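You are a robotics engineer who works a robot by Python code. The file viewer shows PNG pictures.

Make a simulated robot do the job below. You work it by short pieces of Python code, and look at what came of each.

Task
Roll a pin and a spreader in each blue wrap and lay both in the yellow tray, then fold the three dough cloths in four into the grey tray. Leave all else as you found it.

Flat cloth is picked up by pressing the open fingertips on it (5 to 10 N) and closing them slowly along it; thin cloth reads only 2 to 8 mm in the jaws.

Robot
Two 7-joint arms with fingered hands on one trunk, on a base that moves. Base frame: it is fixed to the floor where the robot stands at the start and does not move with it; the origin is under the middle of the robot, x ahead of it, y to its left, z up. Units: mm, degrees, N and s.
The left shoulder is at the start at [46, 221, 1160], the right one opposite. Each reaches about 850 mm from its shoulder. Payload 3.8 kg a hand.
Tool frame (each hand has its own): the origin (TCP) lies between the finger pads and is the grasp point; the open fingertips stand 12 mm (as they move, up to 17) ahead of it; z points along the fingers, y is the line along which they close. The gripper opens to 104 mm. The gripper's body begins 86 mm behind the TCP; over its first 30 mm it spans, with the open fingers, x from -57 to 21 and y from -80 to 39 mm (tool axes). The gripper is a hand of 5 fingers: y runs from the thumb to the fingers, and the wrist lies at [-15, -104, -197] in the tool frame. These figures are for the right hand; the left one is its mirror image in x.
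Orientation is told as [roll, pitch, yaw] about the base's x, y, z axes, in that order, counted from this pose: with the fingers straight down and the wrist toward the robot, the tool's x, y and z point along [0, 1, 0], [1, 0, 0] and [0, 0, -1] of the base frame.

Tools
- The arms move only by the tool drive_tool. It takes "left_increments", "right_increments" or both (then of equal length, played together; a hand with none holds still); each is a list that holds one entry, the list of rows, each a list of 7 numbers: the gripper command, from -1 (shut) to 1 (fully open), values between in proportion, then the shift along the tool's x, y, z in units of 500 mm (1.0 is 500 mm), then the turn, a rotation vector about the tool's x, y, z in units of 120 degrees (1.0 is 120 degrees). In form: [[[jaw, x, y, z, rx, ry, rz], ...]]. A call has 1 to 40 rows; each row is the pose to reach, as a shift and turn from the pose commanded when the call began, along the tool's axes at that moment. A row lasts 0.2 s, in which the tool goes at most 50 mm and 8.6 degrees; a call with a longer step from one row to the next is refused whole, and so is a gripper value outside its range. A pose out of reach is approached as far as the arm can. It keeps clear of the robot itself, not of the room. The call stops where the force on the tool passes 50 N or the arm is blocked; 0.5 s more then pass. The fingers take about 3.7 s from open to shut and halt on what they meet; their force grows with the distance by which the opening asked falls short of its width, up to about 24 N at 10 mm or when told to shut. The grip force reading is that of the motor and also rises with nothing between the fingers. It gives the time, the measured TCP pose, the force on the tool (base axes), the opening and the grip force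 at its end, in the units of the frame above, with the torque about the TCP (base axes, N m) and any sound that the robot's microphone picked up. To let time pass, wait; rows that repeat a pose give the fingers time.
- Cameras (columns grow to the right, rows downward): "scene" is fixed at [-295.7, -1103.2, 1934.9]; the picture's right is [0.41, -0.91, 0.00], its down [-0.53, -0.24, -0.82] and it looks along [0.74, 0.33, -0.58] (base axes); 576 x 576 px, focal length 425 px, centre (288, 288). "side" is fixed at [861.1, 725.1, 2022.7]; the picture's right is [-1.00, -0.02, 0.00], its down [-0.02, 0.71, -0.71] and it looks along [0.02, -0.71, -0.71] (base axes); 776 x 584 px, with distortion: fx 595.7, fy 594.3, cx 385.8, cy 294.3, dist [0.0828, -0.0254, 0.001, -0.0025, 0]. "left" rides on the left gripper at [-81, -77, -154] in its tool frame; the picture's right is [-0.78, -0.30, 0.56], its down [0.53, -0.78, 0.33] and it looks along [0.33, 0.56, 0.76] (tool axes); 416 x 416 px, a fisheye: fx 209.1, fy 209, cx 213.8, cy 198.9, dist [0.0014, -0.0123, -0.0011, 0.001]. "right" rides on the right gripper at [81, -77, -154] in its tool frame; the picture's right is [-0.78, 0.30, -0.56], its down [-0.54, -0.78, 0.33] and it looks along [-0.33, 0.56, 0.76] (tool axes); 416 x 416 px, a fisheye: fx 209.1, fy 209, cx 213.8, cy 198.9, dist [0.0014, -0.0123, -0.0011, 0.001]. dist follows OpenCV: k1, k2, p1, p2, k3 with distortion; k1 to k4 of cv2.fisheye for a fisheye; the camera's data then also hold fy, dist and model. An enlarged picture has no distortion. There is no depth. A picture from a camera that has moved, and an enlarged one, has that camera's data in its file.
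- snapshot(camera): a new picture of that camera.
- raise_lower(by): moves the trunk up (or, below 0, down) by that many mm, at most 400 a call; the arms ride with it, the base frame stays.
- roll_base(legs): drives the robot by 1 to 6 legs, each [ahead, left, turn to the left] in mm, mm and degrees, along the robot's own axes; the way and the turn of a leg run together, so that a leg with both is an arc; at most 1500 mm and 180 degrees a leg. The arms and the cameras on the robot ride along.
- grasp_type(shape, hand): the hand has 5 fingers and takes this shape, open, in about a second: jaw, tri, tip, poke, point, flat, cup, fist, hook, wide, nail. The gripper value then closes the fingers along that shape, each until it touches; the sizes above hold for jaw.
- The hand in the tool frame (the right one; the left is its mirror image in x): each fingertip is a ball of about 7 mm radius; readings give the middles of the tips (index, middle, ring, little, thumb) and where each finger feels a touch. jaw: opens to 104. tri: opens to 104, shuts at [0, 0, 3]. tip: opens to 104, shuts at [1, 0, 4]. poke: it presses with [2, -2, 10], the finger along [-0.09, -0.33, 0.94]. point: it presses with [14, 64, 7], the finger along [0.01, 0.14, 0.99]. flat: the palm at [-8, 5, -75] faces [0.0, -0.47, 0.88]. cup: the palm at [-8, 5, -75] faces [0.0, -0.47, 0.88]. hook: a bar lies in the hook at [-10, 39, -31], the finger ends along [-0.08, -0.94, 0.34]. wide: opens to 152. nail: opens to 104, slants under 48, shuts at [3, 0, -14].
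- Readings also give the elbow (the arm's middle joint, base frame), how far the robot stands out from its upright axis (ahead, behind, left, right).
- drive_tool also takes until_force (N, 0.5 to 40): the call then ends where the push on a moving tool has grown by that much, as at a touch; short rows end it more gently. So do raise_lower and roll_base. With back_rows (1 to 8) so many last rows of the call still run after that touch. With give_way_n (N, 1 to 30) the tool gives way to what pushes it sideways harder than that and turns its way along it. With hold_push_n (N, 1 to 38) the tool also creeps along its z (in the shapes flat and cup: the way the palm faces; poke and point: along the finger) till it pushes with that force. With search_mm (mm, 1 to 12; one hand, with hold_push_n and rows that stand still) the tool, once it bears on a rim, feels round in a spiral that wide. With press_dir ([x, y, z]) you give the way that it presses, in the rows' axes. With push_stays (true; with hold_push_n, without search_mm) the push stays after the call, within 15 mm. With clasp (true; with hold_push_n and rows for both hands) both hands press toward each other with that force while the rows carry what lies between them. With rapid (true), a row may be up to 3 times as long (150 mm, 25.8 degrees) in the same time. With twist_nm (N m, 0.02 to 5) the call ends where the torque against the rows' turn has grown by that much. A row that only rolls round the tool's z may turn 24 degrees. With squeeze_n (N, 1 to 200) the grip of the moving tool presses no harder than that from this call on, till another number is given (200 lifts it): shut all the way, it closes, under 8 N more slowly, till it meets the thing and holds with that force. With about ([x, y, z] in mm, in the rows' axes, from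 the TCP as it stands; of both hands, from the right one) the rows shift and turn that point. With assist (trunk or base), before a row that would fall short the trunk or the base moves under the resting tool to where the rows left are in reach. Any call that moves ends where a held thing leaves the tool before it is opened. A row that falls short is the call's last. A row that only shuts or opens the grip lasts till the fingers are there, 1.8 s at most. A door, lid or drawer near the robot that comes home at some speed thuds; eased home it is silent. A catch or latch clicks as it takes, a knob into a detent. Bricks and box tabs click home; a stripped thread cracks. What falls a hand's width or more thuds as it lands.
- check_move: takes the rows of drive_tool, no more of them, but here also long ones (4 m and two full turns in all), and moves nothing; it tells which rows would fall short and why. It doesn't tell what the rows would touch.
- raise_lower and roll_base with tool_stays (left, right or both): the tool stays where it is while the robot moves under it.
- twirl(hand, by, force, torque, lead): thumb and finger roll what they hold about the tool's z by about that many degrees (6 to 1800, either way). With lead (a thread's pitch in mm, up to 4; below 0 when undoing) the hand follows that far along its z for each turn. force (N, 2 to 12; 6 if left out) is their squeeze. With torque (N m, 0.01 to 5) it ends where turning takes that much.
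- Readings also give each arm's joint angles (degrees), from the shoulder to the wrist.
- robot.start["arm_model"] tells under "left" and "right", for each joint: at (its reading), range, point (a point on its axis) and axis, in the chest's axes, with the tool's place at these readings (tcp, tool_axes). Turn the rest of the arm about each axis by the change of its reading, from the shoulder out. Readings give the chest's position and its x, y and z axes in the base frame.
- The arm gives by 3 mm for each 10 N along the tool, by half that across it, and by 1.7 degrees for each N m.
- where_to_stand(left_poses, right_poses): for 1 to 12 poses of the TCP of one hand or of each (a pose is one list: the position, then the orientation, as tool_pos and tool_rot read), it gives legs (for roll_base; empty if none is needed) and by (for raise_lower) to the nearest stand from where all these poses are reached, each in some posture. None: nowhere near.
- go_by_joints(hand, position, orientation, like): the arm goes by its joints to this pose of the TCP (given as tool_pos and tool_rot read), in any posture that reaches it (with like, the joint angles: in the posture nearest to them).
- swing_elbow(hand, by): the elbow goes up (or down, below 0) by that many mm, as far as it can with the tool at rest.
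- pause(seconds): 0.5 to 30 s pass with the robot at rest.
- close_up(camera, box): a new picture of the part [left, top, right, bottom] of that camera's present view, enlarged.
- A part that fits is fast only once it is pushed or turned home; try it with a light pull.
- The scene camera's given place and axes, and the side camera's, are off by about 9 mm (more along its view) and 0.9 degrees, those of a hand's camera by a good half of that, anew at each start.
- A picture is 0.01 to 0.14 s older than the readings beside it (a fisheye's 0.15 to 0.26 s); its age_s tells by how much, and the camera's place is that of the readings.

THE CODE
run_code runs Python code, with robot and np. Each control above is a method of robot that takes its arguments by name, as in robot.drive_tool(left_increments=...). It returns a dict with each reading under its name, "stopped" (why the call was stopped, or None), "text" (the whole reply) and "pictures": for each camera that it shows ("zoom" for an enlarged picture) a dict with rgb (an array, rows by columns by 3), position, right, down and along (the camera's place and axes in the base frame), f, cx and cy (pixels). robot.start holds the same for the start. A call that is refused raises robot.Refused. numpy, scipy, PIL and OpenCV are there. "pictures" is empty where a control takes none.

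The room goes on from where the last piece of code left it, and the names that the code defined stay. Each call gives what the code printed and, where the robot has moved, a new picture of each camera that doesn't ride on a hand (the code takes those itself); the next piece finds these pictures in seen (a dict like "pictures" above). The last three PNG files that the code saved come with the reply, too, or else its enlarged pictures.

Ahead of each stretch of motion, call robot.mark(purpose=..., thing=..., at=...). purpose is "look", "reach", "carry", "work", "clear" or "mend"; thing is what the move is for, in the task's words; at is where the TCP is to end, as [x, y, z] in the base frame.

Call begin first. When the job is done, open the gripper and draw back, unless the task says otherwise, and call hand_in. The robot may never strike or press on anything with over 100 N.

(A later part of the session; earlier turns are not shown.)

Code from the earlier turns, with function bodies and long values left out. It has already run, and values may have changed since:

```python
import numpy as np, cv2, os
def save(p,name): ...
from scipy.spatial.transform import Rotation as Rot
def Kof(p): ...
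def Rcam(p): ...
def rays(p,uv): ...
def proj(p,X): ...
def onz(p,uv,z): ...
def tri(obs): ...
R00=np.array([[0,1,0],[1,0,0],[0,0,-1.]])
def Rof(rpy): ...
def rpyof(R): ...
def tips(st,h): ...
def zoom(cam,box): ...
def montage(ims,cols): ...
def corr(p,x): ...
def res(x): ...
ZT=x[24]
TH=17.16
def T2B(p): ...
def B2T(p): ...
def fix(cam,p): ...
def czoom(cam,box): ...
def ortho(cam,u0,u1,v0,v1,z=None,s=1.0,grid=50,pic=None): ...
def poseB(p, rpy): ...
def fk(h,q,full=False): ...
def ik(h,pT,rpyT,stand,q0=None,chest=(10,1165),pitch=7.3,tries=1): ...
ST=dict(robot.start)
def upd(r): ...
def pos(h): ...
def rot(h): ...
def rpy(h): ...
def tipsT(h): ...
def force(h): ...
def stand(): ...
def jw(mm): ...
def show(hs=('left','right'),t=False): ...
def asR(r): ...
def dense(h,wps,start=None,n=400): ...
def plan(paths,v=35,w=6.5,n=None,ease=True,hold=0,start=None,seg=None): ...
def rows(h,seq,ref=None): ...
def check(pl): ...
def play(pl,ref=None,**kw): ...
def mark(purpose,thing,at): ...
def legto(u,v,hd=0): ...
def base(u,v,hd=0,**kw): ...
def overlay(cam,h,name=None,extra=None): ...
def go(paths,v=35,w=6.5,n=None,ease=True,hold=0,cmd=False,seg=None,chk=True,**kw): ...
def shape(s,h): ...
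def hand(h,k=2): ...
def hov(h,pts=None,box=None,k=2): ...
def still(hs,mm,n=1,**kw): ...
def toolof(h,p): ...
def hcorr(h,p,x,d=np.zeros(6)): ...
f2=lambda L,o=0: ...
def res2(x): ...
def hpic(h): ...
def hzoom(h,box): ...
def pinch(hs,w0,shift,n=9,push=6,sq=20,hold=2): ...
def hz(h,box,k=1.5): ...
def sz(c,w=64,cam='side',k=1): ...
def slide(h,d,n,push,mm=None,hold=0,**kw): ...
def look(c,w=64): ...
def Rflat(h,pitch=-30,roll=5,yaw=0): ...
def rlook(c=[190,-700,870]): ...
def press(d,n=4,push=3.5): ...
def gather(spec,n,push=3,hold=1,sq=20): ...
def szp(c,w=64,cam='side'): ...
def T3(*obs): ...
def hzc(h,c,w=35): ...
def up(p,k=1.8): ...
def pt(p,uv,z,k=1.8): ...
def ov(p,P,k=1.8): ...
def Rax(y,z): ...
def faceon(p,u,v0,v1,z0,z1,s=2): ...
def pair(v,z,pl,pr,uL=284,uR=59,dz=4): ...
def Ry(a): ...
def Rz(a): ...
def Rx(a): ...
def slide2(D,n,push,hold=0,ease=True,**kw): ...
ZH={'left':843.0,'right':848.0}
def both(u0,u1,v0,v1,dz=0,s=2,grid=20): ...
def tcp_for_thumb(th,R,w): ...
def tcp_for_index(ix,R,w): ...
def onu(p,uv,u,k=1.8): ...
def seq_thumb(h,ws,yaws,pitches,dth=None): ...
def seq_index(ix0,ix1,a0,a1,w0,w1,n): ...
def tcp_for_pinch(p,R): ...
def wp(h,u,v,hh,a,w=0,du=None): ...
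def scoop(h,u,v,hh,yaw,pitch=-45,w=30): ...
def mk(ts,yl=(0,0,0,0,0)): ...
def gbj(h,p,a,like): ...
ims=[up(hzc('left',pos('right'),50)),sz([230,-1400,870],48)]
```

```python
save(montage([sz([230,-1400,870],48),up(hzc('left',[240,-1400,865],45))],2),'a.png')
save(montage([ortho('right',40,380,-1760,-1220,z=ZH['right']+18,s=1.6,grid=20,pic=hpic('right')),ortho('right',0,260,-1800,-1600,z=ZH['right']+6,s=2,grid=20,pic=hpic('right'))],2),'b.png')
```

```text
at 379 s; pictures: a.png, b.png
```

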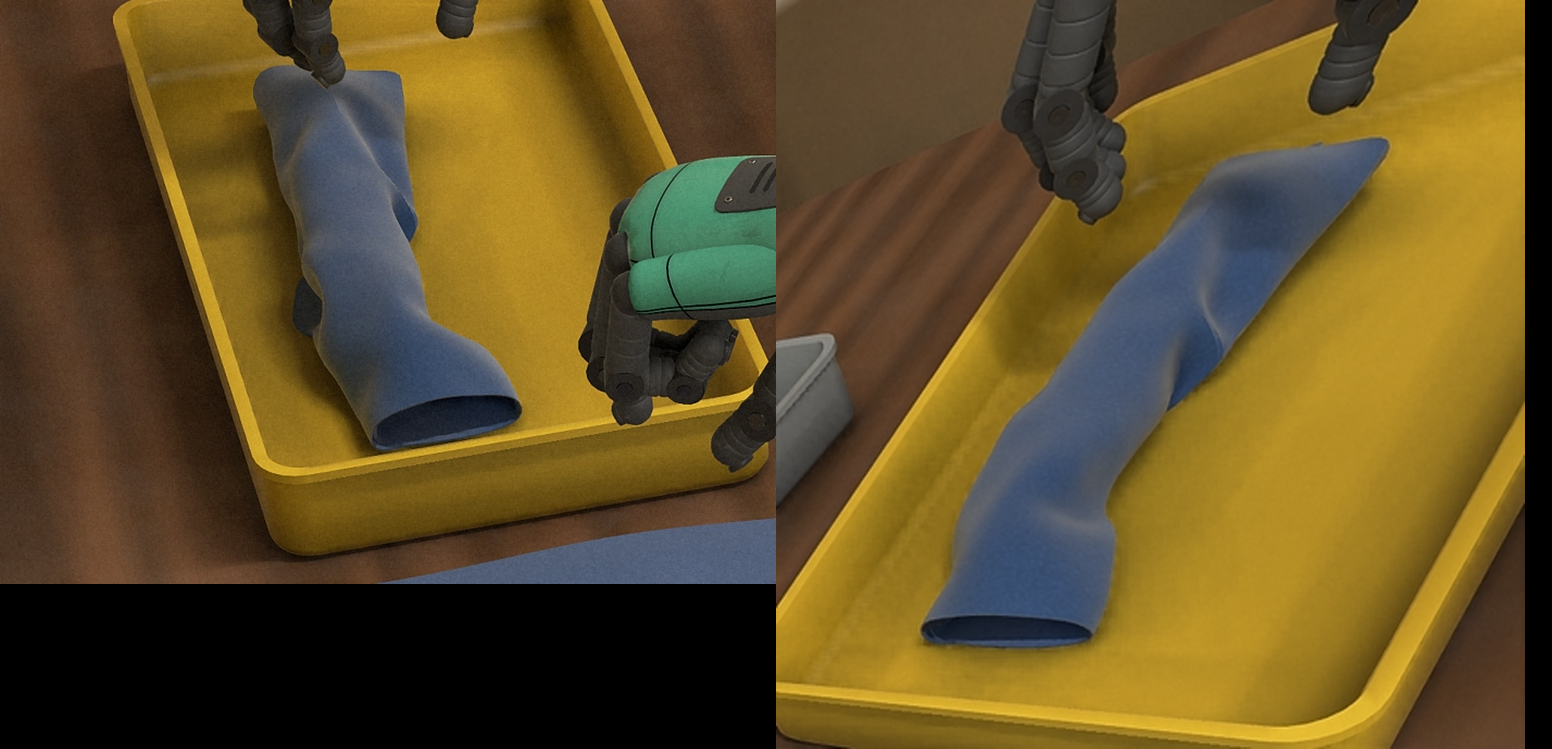

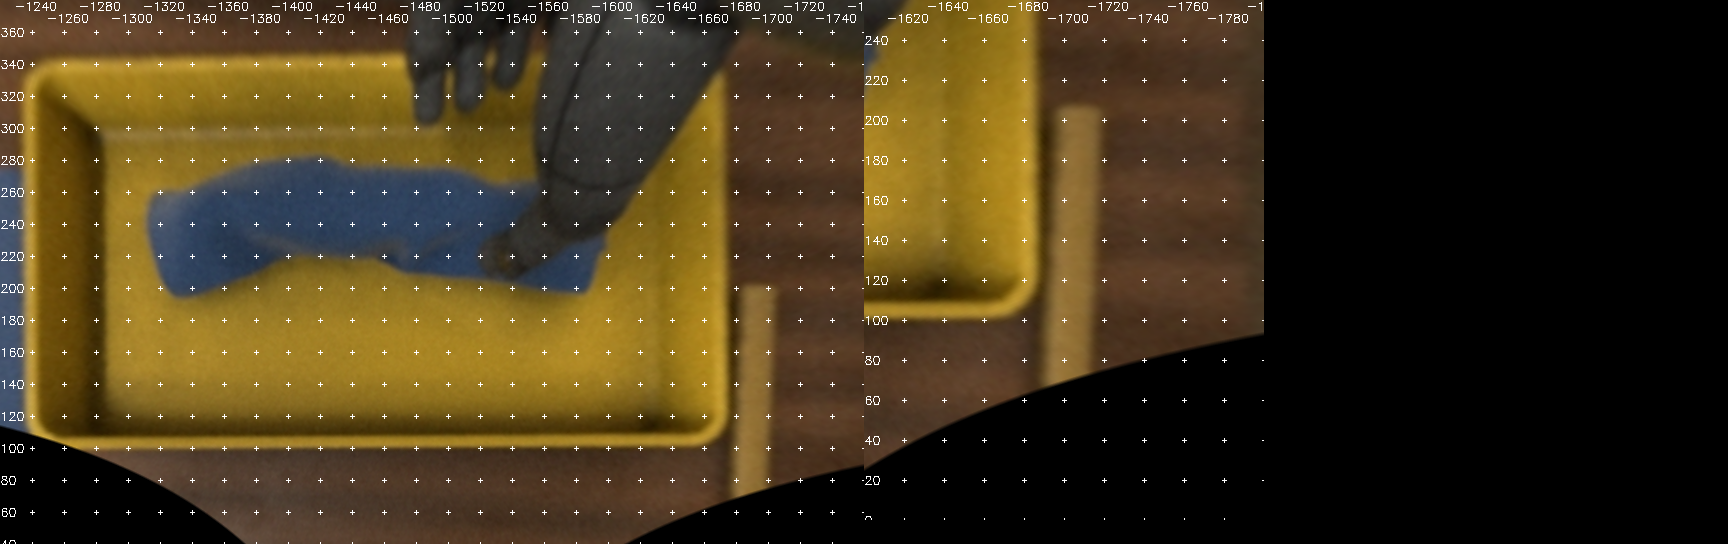

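```python
RD=Rof((0,-5,0))
mark('reach','second blue wrap',tcp_for_thumb((74,-958,851),RD,70))
go({'left':[((150,-1010,950),(0,-10,-18),55),(tcp_for_thumb((74,-958,872),RD,70),RD,70)],'right':[((165,-1330,945),(0,-5,8),66),(tcp_for_thumb((81,-1198,879),RD,70),RD,70)]},v=35); show(t=True)
save(montage([ortho('side',-40,330,-1290,-880,s=1.6,grid=50)]+both(-40,330,-1290,-880,s=1.6),3),'a.png')
for S in [(-230,-1130,-30),(-230,-1160,-30),(-220,-1150,-20)]:
    print(S,ik('left',(554,-1065,855),(0,0,-85),S,q0=np.array(ST['left_joint angles'])),ik('right',(122,-1703,850),(0,0,-93),S,q0=np.array(ST['right_joint angles'])))
```

```text
t 381.4 stopped None stand [ -330.9 -1262.1     0.6]
  left [ 115.8 -957.   878.5] [ 0.  -5.  -0.3] F [ 0.2 -0.2  0.1] w 70.8 gf 0.1 elb [-260. -750. 1148.] q [24, 89, -35, 131, 41, -49, 59]
    tips [[157.8, -957.2, 878.7], [108.2, -949.1, 925.3], [104.0, -931.6, 933.0], [101.4, -921.2, 939.5], [74.8, -957.5, 872.6]]
  right [  122.  -1197.6   885.9] [ 0.1 -4.8 -0.2] F [ 0.4 -0.   0.3] w 69.7 gf 0.1 elb [    8. -1520.  1191.] q [105, 13, -111, 111, 48, -79, 109]
    tips [[164.6, -1191.8, 885.7], [164.6, -1207.6, 886.3], [164.3, -1225.6, 889.1], [164.3, -1240.9, 901.8], [80.4, -1197.6, 879.3]]
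   left joints allow a turn about the tool's z of: [210.0, -70.0] | right joints allow a turn about the tool's z of: [90.0, -60.0] | stops so far: 2, the hardest at 69 N
(-230, -1130, -30) (np.float64(15.3), array([ 83.,  35., -62.,  11., 106., -75., -88.]), array([ 213., -962., 1110.])) (np.float64(0.0), array([ 102.,   45., -115.,   86.,   58.,  -80.,  113.]), array([ -194., -1621.,  1165.]))
(-230, -1160, -30) (np.float64(15.8), array([ 82.,  37., -60.,  11., 104., -76., -90.]), array([ 212., -978., 1110.])) (np.float64(0.0), array([ 102.,   44., -115.,   90.,   58.,  -83.,  117.]), array([ -190., -1649.,  1167.]))
(-220, -1150, -20) (np.float64(29.4), array([ 83.,  24., -53.,  11.,  94., -73., -87.]), array([ 191., -960., 1111.])) (np.float64(0.0), array([ 105.,   63., -118.,  101.,   55.,  -84.,  119.]), array([ -187., -1661.,  1168.]))
at 381 s; pictures: scene, side, a.png
```

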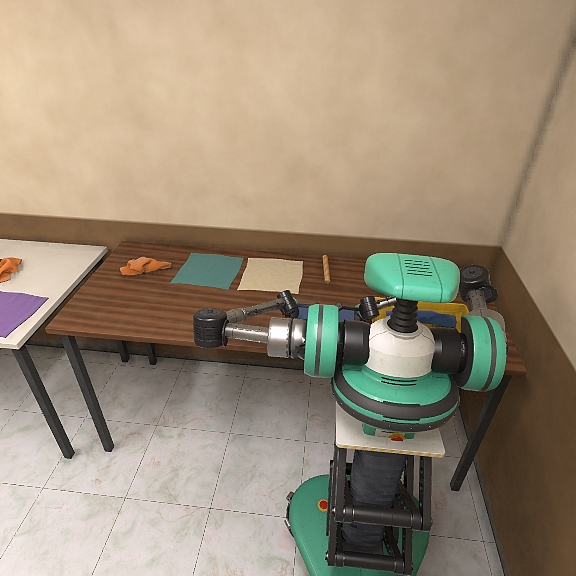

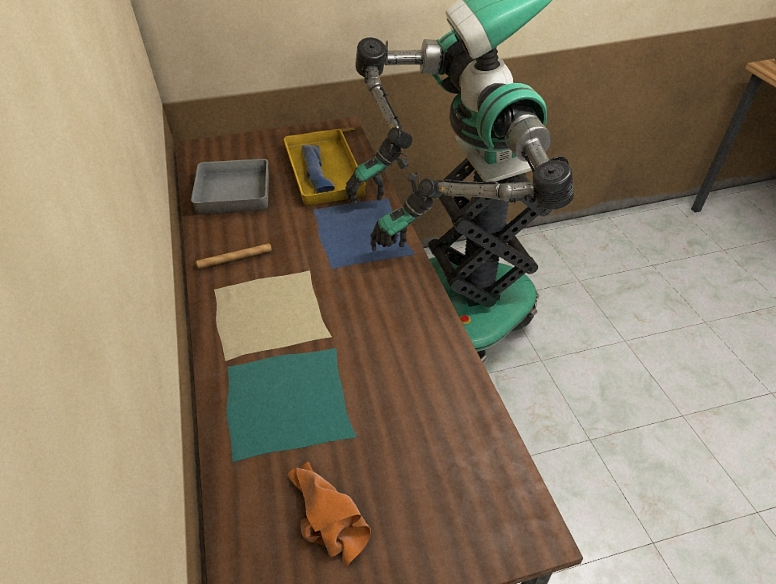

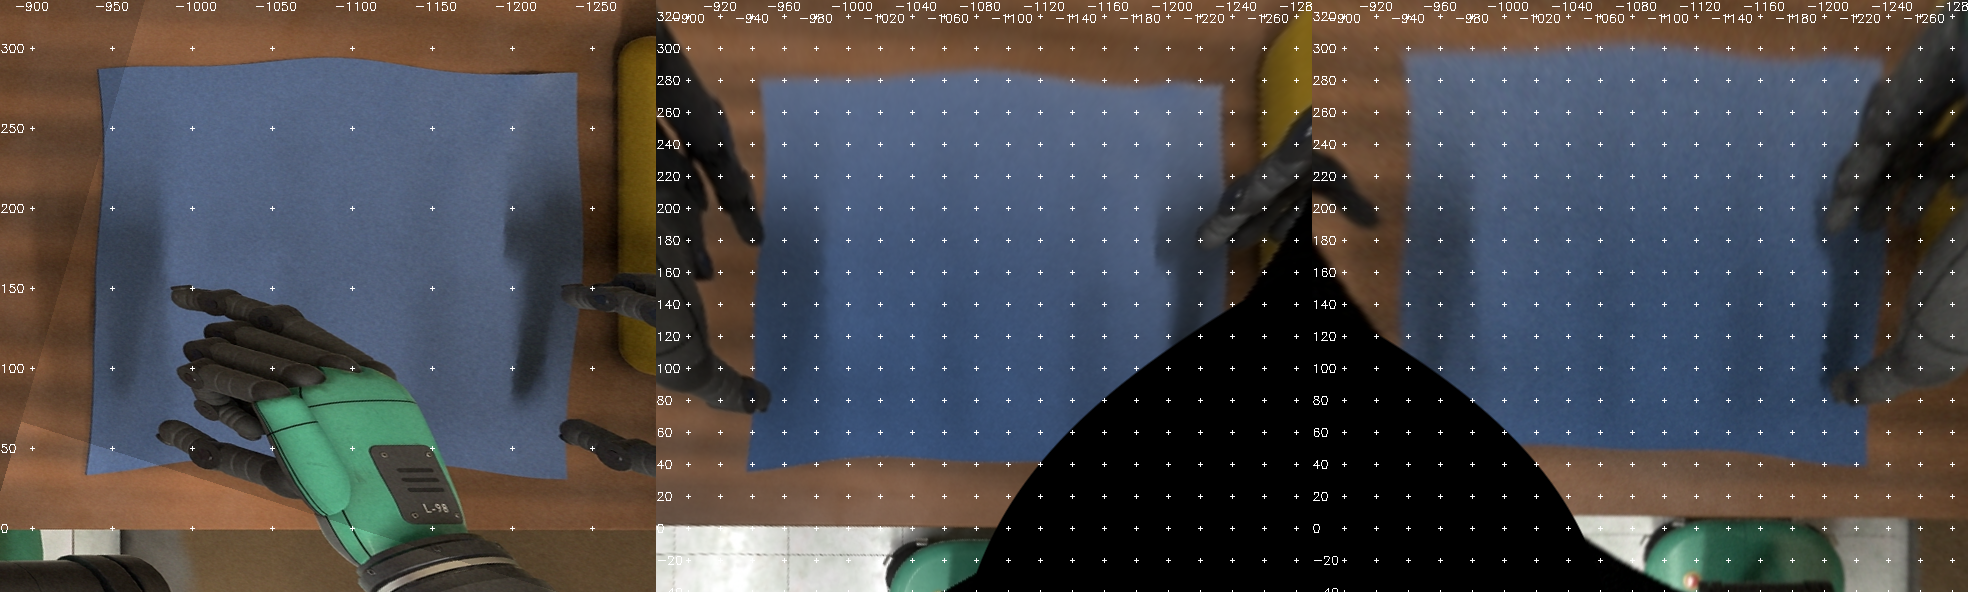

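```python
print(check(plan({'left':[(tcp_for_thumb((17,-898,851),RD,70),RD,70)],'right':[(tcp_for_thumb((24,-1138,857),RD,70),RD,70)]})).split('\n')[0])
go({'left':[(tcp_for_thumb((76,-958,853),RD,70),RD,70)],'right':[(tcp_for_thumb((83,-1198,859),RD,70),RD,70)]},v=12)
press(['left','right'],4,3); show(t=True)
mark('work','second blue wrap (draw it to the edge)',pos('left')+[-59,60,0])
slide2({'left':(-59,60,0),'right':(-57,60,0)},10,3); show()
save(montage([ortho('side',-60,330,-1290,-820,s=1.6,grid=50)]+both(-60,330,-1290,-820,s=1.6)[:1],2),'a.png')
```

```text
every row is in reach
t 383.7 stopped None stand [ -330.9 -1262.1     0.6]
  left [ 118.  -959.3  855.4] [-0.  -5.   0.1] F [ 0.1 -0.4  1.7] w 70.8 gf 0.1 elb [-256. -752. 1128.] q [22, 85, -37, 129, 36, -49, 60]
    tips [[160.0, -959.2, 855.6], [110.4, -951.4, 902.2], [106.0, -933.9, 909.9], [103.3, -923.5, 916.4], [75.7, -959.6, 848.4]]
  right [  125.4 -1198.4   862.6] [ 0.1 -4.8  0.3] F [ 0.6 -0.6  2.7] w 69.7 gf 0.0 elb [   10. -1519.  1177.] q [102, 13, -113, 109, 45, -77, 110]
    tips [[167.9, -1192.3, 862.4], [168.1, -1208.1, 863.0], [167.9, -1226.1, 865.8], [168.0, -1241.4, 878.5], [82.8, -1199.7, 856.1]]
   left_mean force: [0.1, -0.19, 0.23] | right_mean force: [0.42, -0.36, 1.11] | left joints allow a turn about the tool's z of: [210.0, -70.0] | right joints allow a turn about the tool's z of: [90.0, -70.0] | stops so far: 2, the hardest at 69 N
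t 386.2 stopped None stand [ -330.9 -1262.1     0.6]
  left [  59.  -899.1  854.1] [-0.  -4.9  0.1] F [ 1.  -1.1  4.9] w 72.6 gf 0.0 elb [-293. -759. 1241.] q [23, 110, -50, 134, 26, -28, 79]
  right [   68.3 -1139.2   861.8] [ 0.2 -4.7  0.2] F [0.9 0.  3.6] w 69.3 gf 0.1 elb [   10. -1459.  1160.] q [99, 1, -110, 107, 46, -86, 115]
   left joints allow a turn about the tool's z of: [330.0, -120.0] | right joints allow a turn about the tool's z of: [80.0, -80.0] | stops so far: 2, the hardest at 69 N
at 386 s; pictures: scene, side, a.png
```

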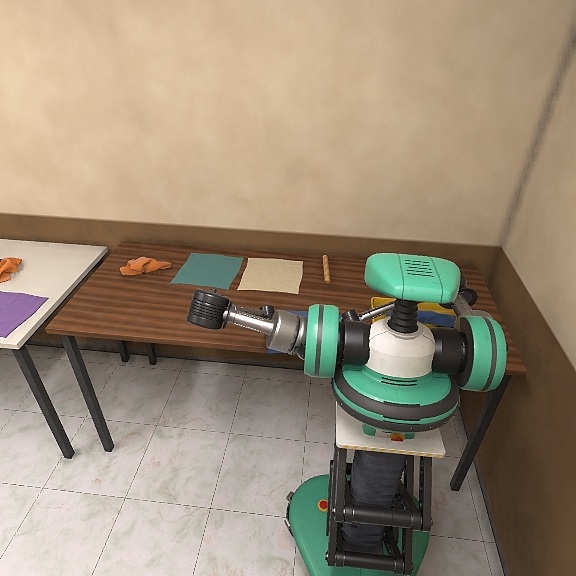

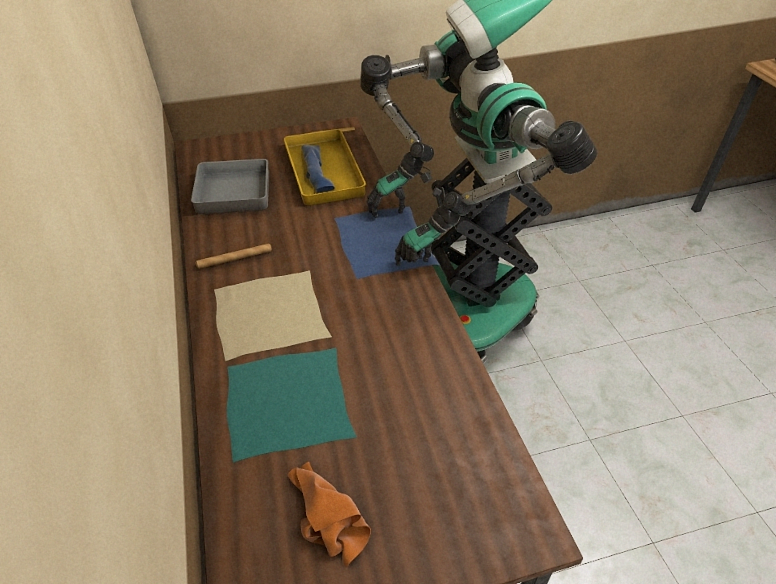

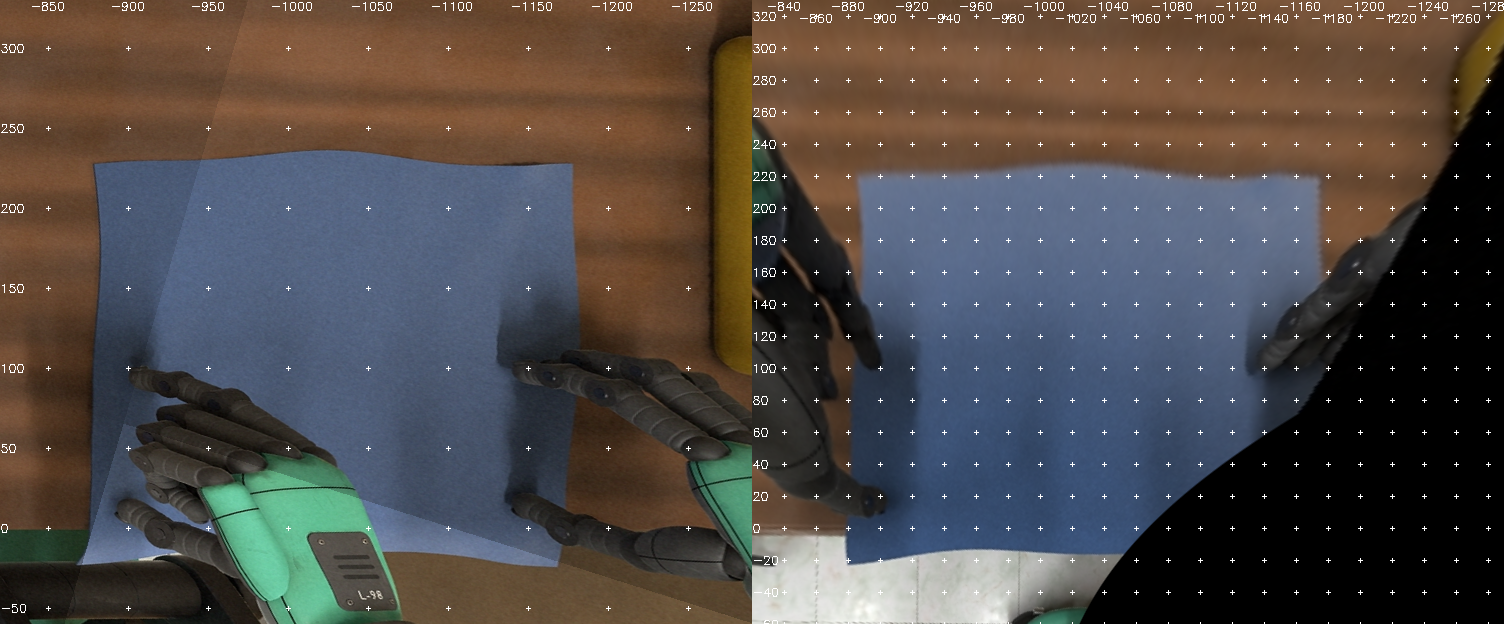

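```python
pS=szp([-300,-1262,750],90); pC=szp([-300,-1262,750],80,'scene')
def body_ov(p):
    im=p['rgb'].copy(); s=stand()
    for z,col in((842,(255,0,0)),(800,(255,160,0)),(930,(0,255,0)),(600,(0,200,255))):
        for a in(100,150,200):
            Q=[np.r_[s[:2],z]+Rz(s[2])@np.array([a,b,0]) for b in(-130,130)]; q=proj(p,T2B(np.array(Q))).astype(int)
            cv2.line(im,tuple(q[0]),tuple(q[1]),col,1); cv2.putText(im,f'{a}',tuple(q[1]),0,0.35,col,1)
    return im
save(montage([cv2.resize(body_ov(pS),None,fx=1.5,fy=1.5),cv2.resize(pC['rgb'],None,fx=1.5,fy=1.5)],2),'a.png')
def wts(**kw):
    a={}
    for h,L in kw.items():
        a[h+'_poses']=[[float(x) for x in T2B(p)]+[float(x) for x in Rot.from_matrix(Rz(TH)@asR(r)@R00.T).as_euler('xyz',degrees=True)] for p,r in L]
    r=robot.where_to_stand(**a); return r['text']
print(wts(left=[((548,-1065,855),(0,0,-85))],right=[((122,-1703,850),(0,0,-93))]))
print(wts(left=[((548,-1065,855),(0,0,-85))]))
print(wts(right=[((122,-1703,850),(0,0,-93))]))
```

```text
legs: [[225.0, 75.0, 0.0], [0.0, 0.0, -30.0]]
by: -100.0
legs: [[225.0, 75.0, 0.0], [0.0, 0.0, -30.0]]
by: -100.0
legs: []
by: 0.0
at 386 s; pictures: scene, side
```

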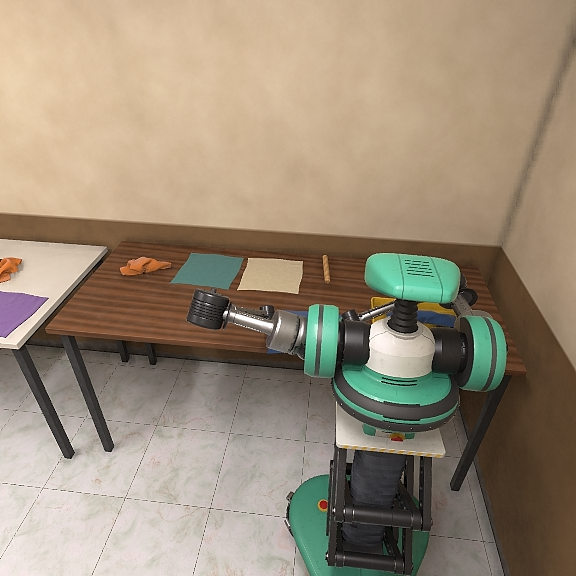

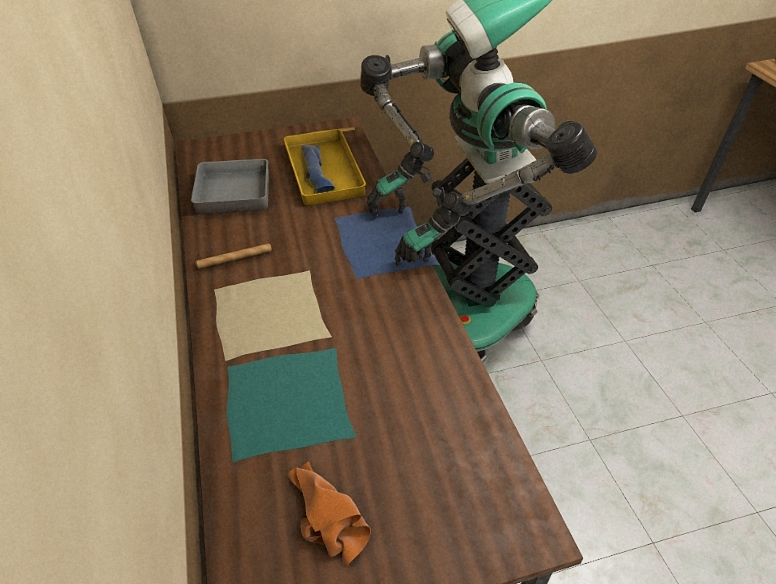

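```python
save(montage([body_ov(pS),pC['rgb']],2),'b.png')
```

```text
at 386 s; pictures: b.png
```

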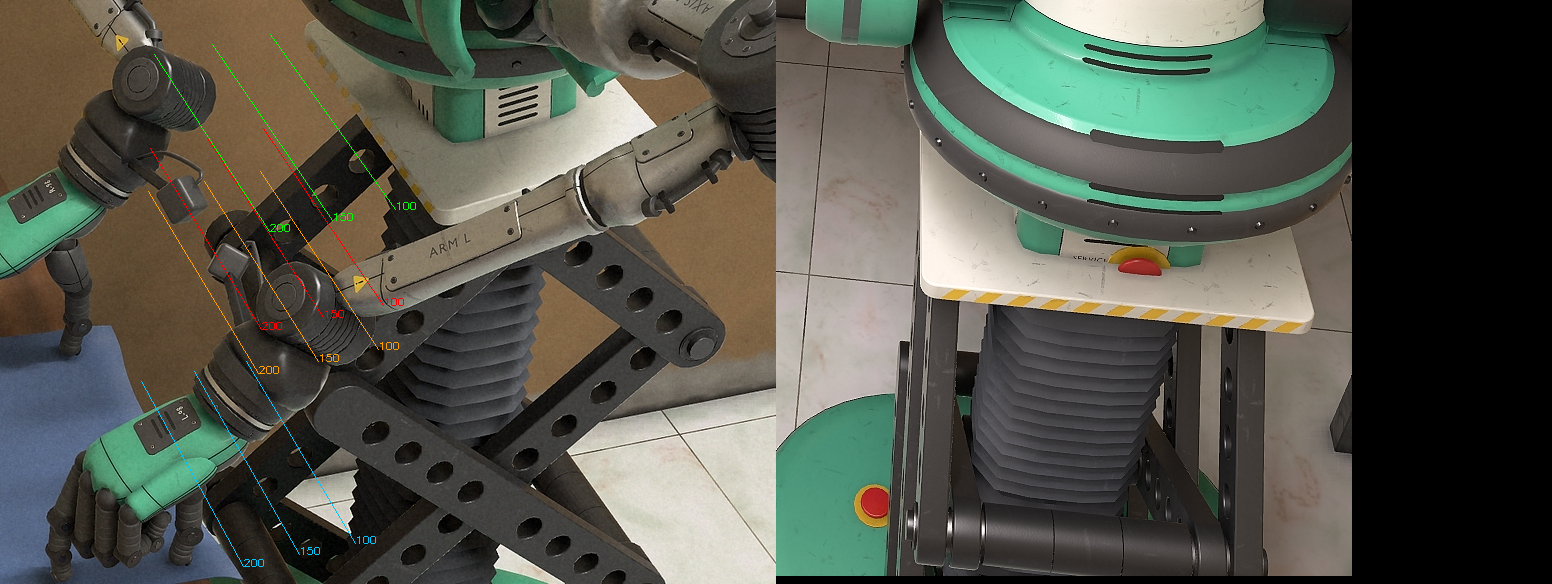

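```python
S=(-258,-1130,-47)
print(ik('left',(548,-1065,855),Ry(-4)@Rof((0,0,-85)),S,q0=np.array([70,45,-55,50,100,-70,-40.])),ik('right',(128,-1703,850),(0,0,-93),S,q0=np.array(ST['right_joint angles'])))
def carry_rel(p,R,S):
    s=stand(); M=Rz(s[2]-S[2]); return np.r_[s[:2],0]+M@(np.array(p,float)-np.r_[S[:2],0]), M@asR(R)
pl_,Rl=carry_rel((520,-1065,945),Ry(-6)@Rof((0,-5,-85)),S); pr_,Rr=carry_rel((128,-1700,945),(0,0,-93),S)
print(pl_.round(0),pr_.round(0))
mark('reach','second pin and second spreader',(548,-1065,856))
go({'left':[((62,-895,890),None,70),((110,-770,945),(0,-5,-20),80),(pl_,Rl,100)],'right':[((72,-1142,900),None,70),((200,-1240,950),(0,-3,-22),80),(pr_,Rr,100)]},v=38)
shape('jaw','left'); shape('nail','right')
base(*S); show()
```

```text
(np.float64(0.0), array([ 64.,  64., -46.,  29., 109., -74., -85.]), array([ 214., -942., 1095.])) (np.float64(0.0), array([  92.,    8., -104.,   49.,   58.,  -77.,   97.]), array([ -195., -1538.,  1126.]))
[ 145. -643.  945.] [  350. -1361.   945.]
t 393.9 stopped None stand [ -256.8 -1127.7   -47.2]
  left [  520.3 -1063.    943.5] [  6.2  -5.5 -85.3] F [-0.3  0.1 -0.2] w 97.9 gf 0.0 elb [ 201. -931. 1257.] q [-34, 123, -18, 57, 22, 60, 72]
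  right [  128.1 -1698.    946.2] [  0.4  -0.4 -93.1] F [ 0.2 -0.7  0.1] w 96.8 gf 0.0 elb [ -207. -1546.  1173.] q [101, 11, -100, 55, 61, -85, 94]
   stops so far: 2, the hardest at 69 N
at 394 s; pictures: scene, side
```

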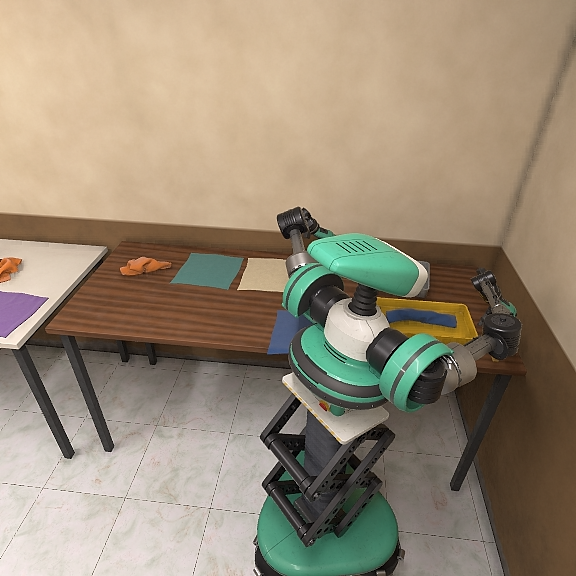

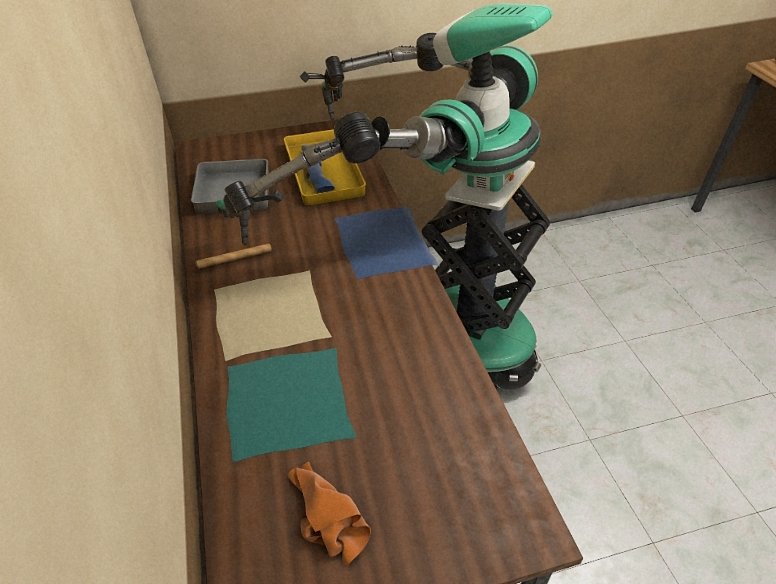

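```python
import inspect
show(['left','right'])
```

```text
t 393.9 stopped None stand [ -256.8 -1127.7   -47.2]
  left [  520.3 -1063.    943.5] [  6.2  -5.5 -85.3] F [-0.3  0.1 -0.2] w 97.9 gf 0.0 elb [ 201. -931. 1257.] q [-34, 123, -18, 57, 22, 60, 72]
  right [  128.1 -1698.    946.2] [  0.4  -0.4 -93.1] F [ 0.2 -0.7  0.1] w 96.8 gf 0.0 elb [ -207. -1546.  1173.] q [101, 11, -100, 55, 61, -85, 94]
   stops so far: 2, the hardest at 69 N
at 394 s; pictures: none, as the robot has not moved
```

```python
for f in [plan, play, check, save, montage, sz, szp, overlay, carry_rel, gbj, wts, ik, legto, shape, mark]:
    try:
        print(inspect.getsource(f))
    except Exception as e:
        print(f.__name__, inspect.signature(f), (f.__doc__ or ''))
PL=hpic('left'); PR=hpic('right')
a=ortho('left',400,700,-1150,-980,z=ZH['left']+12,s=2.5,grid=20,pic=PL)
b=ortho('right',0,260,-1780,-1620,z=ZH['right']+3,s=2.5,grid=20,pic=PR)
save(montage([up(PL,1.6),up(PR,1.6)]),'a.png')
save(montage([a,b]),'b.png')
```

```text
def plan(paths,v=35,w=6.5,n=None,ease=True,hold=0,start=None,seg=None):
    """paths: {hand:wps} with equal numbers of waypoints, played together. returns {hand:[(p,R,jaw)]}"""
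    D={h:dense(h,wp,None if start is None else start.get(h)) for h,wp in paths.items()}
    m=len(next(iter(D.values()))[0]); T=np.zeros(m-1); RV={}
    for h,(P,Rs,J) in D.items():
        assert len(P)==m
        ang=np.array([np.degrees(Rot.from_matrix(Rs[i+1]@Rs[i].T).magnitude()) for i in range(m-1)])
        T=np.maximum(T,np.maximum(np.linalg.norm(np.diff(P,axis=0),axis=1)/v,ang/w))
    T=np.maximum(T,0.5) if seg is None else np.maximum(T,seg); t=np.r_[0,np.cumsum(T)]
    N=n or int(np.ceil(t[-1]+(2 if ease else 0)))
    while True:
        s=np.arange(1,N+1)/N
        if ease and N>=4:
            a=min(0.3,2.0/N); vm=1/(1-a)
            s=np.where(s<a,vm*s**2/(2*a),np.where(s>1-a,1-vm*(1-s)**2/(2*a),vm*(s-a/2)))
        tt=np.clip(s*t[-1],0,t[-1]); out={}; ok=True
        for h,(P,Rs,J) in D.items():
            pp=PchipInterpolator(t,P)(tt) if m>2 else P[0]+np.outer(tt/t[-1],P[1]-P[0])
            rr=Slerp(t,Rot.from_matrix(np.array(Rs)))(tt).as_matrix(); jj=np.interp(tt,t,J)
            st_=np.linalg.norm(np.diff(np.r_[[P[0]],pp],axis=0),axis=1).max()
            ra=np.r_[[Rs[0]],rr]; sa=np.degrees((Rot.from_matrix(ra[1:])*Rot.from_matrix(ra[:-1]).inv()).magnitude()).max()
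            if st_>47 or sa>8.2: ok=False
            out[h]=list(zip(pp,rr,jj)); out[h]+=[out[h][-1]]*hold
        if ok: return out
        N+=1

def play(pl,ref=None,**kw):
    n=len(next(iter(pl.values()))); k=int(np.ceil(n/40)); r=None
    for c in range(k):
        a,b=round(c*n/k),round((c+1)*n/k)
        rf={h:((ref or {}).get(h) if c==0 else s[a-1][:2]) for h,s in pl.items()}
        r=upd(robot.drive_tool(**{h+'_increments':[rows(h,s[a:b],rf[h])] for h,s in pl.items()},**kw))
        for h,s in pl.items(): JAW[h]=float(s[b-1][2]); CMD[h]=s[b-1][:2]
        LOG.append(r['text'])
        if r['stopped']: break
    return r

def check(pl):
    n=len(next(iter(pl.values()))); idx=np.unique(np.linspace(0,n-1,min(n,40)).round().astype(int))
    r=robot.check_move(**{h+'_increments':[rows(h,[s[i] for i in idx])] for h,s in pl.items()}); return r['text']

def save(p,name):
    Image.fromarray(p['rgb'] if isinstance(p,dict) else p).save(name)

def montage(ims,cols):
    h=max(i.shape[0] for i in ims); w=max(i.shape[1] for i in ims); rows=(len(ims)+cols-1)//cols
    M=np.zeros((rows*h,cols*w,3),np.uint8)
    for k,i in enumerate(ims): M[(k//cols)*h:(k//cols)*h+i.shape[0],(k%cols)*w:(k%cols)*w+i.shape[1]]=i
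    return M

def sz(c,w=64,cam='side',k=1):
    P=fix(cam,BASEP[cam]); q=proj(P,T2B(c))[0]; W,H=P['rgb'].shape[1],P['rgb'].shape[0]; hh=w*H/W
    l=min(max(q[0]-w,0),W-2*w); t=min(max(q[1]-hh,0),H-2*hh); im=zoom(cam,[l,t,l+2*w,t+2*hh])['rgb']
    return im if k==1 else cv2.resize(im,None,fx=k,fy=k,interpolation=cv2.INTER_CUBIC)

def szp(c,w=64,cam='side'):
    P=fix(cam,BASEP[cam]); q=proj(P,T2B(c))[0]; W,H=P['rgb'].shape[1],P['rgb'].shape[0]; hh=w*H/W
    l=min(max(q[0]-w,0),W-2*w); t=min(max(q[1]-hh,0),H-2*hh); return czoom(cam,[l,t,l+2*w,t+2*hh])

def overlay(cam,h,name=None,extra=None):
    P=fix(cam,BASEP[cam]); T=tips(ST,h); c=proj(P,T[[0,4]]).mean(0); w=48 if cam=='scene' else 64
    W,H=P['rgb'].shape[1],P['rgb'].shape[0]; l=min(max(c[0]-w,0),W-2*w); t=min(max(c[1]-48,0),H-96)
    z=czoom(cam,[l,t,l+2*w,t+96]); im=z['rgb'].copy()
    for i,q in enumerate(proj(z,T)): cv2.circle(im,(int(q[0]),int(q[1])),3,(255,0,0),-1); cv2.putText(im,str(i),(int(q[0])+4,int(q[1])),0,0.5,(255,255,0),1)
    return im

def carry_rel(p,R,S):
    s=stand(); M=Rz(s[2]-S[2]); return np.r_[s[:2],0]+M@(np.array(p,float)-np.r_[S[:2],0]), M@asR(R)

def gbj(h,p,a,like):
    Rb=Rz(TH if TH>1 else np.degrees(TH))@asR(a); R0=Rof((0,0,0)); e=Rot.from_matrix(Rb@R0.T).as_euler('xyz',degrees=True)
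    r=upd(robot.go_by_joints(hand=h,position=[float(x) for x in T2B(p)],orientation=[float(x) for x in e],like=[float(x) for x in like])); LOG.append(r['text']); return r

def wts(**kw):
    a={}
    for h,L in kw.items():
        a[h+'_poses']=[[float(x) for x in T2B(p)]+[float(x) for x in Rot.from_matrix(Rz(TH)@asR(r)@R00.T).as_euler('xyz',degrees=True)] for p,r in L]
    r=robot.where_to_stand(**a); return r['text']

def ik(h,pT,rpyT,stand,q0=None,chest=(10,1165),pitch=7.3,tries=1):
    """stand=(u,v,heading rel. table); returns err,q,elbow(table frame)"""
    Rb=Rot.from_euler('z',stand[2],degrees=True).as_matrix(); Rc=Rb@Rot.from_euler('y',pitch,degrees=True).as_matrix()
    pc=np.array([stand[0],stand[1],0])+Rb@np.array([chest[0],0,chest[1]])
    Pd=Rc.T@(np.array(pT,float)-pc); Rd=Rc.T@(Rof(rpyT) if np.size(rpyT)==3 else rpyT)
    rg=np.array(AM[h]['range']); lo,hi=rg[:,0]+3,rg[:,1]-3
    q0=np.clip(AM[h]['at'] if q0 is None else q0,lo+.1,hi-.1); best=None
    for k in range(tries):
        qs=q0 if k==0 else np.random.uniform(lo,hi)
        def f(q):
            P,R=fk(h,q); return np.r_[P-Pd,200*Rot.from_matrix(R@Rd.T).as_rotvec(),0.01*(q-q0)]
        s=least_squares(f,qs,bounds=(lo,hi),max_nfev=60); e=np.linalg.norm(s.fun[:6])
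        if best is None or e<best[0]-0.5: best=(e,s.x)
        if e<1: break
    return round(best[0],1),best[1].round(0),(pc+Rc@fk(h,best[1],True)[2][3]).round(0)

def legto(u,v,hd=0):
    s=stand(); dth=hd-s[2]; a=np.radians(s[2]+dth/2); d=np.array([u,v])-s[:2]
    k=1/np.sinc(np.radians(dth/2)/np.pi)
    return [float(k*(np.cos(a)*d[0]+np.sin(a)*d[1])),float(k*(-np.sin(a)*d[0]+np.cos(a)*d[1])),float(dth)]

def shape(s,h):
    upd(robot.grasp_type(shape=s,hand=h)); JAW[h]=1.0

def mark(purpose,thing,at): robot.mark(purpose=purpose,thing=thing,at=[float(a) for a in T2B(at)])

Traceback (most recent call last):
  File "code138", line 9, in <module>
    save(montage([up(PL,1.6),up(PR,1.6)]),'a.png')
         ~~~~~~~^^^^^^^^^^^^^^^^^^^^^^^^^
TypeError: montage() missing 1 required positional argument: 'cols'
at 396 s; pictures: none, as the robot has not moved
```

```python
save(montage([up(PL,1.6),up(PR,1.6)],2),'a.png')
save(montage([a,b],2),'b.png')
save(ortho('side',-60,720,-1800,0,s=0.9,grid=100),'c.png')
```

```text
at 399 s; pictures: a.png, b.png, c.png
```

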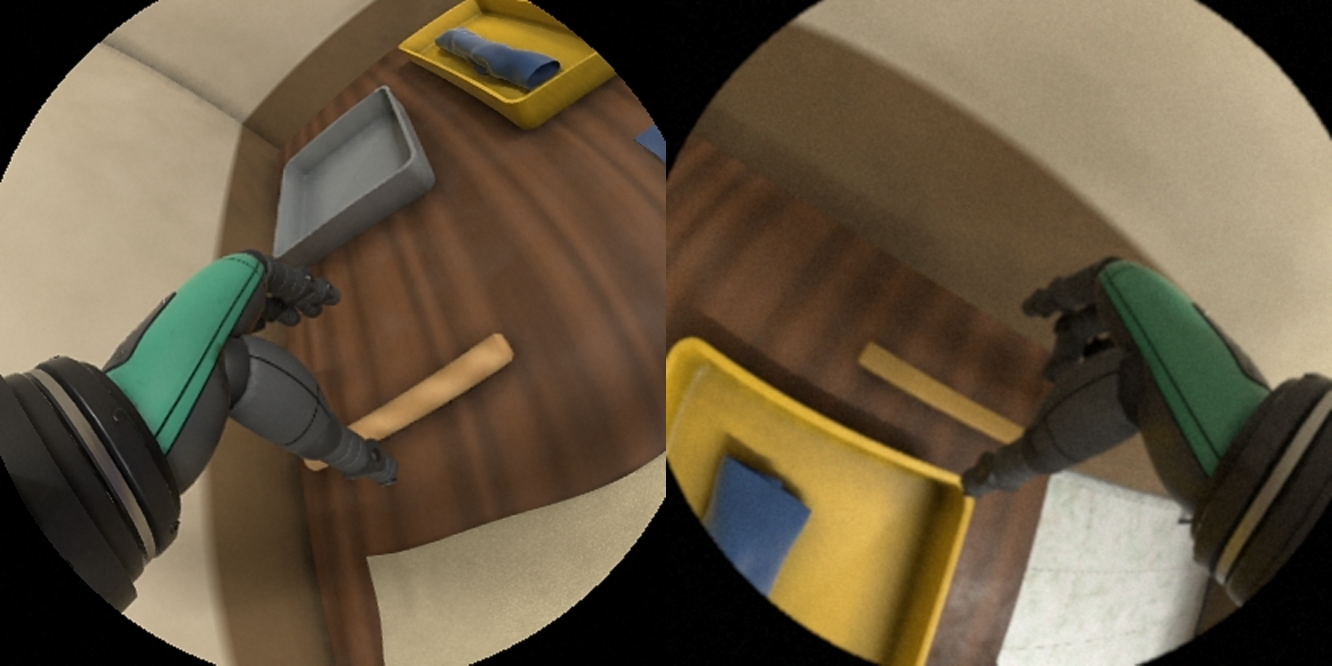

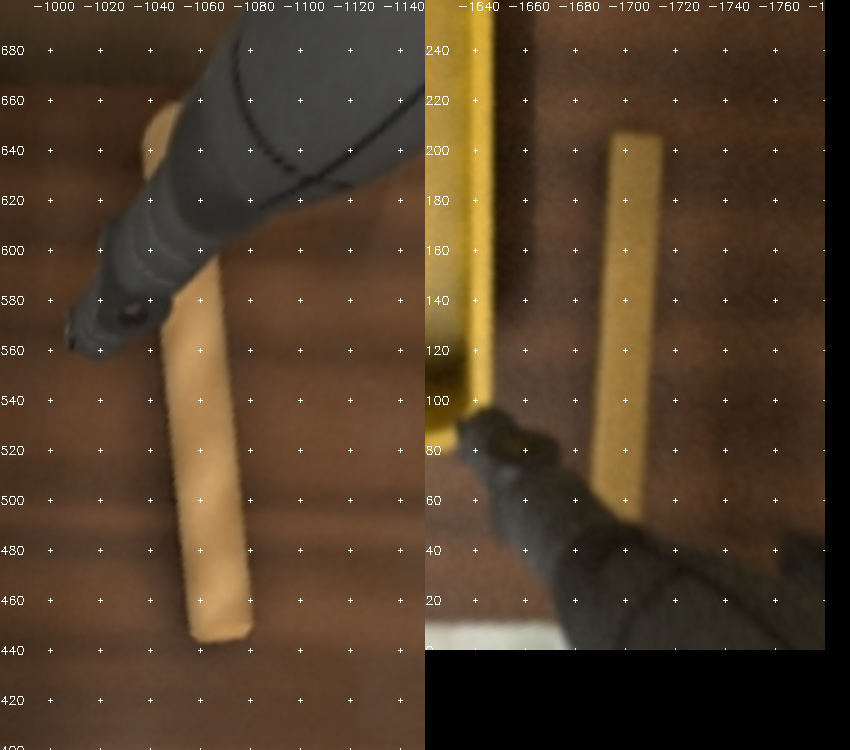

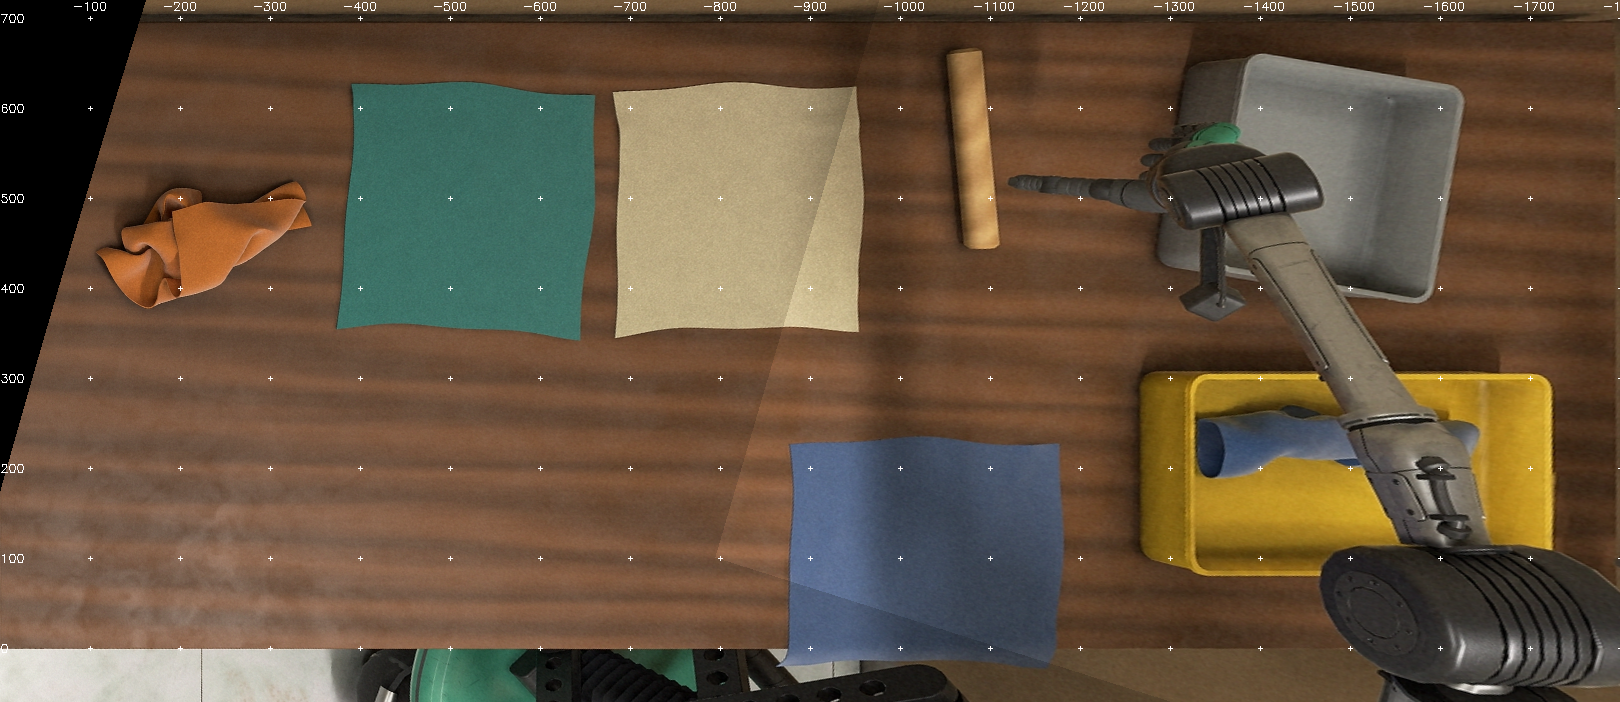

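```python
RL=Ry(-4)@Rof((0,0,-85)); RR=Rof((0,0,-93))
mark('reach','second pin and spreader',(548,-1059,855))
r=go({'left':[((540,-1060,910),RL,jw(62)),((548,-1059,872),RL,jw(42))],
      'right':[((124,-1700,920),RR,jw(55)),((122,-1700,868),RR,jw(32))]},n=13,hold=1)
show(['left','right']); print(tipsT('left').round(0)); print(tipsT('right').round(0))
PL=hpic('left'); PR=hpic('right')
a=ortho('left',400,700,-1150,-980,z=ZH['left']+12,s=2.5,grid=20,pic=PL)
b=ortho('right',0,260,-1780,-1620,z=ZH['right']+3,s=2.5,grid=20,pic=PR)
save(montage([up(PL,1.6),up(PR,1.6)],2),'a.png')
save(montage([a,b],2),'b.png')
```

```text
CHECK: left hand would fall short: row 12, 13, 14 (row 12: joint 1 at its end (1 is at the shoulder); short by 4.0 mm and 0.0 degrees; another posture of the arm reaches the last pose; with assist the robot looks for a place from which the rows are in reach)
left fingertips at the last pose, as now bent (base frame): [[1345.0, -658.0, 869.0], [1362.0, -653.0, 869.0], [1378.0, -648.0, 874.0], [1389.0, -640.0, 894.0], [1306.0, -548.0, 869.0]]
right fingertips at the last pose, as now bent (base frame): [[1126.0, -1395.0, 864.0], [1102.0, -1340.0, 914.0], [1085.0, -1340.0, 922.0], [1075.0, -1342.0, 929.0], [1097.0, -1284.0, 865.0]]
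Traceback (most recent call last):
  File "code140", line 3, in <module>
    r=go({'left':[((540,-1060,910),RL,jw(62)),((548,-1059,872),RL,jw(42))],
  File "code13", line 8, in go
    if 'every row is in reach' not in t: print('CHECK:',t); raise RuntimeError('reach')
                                                            ^^^^^^^^^^^^^^^^^^^^^^^^^^^
RuntimeError: reach
at 399 s; pictures: scene, side
```

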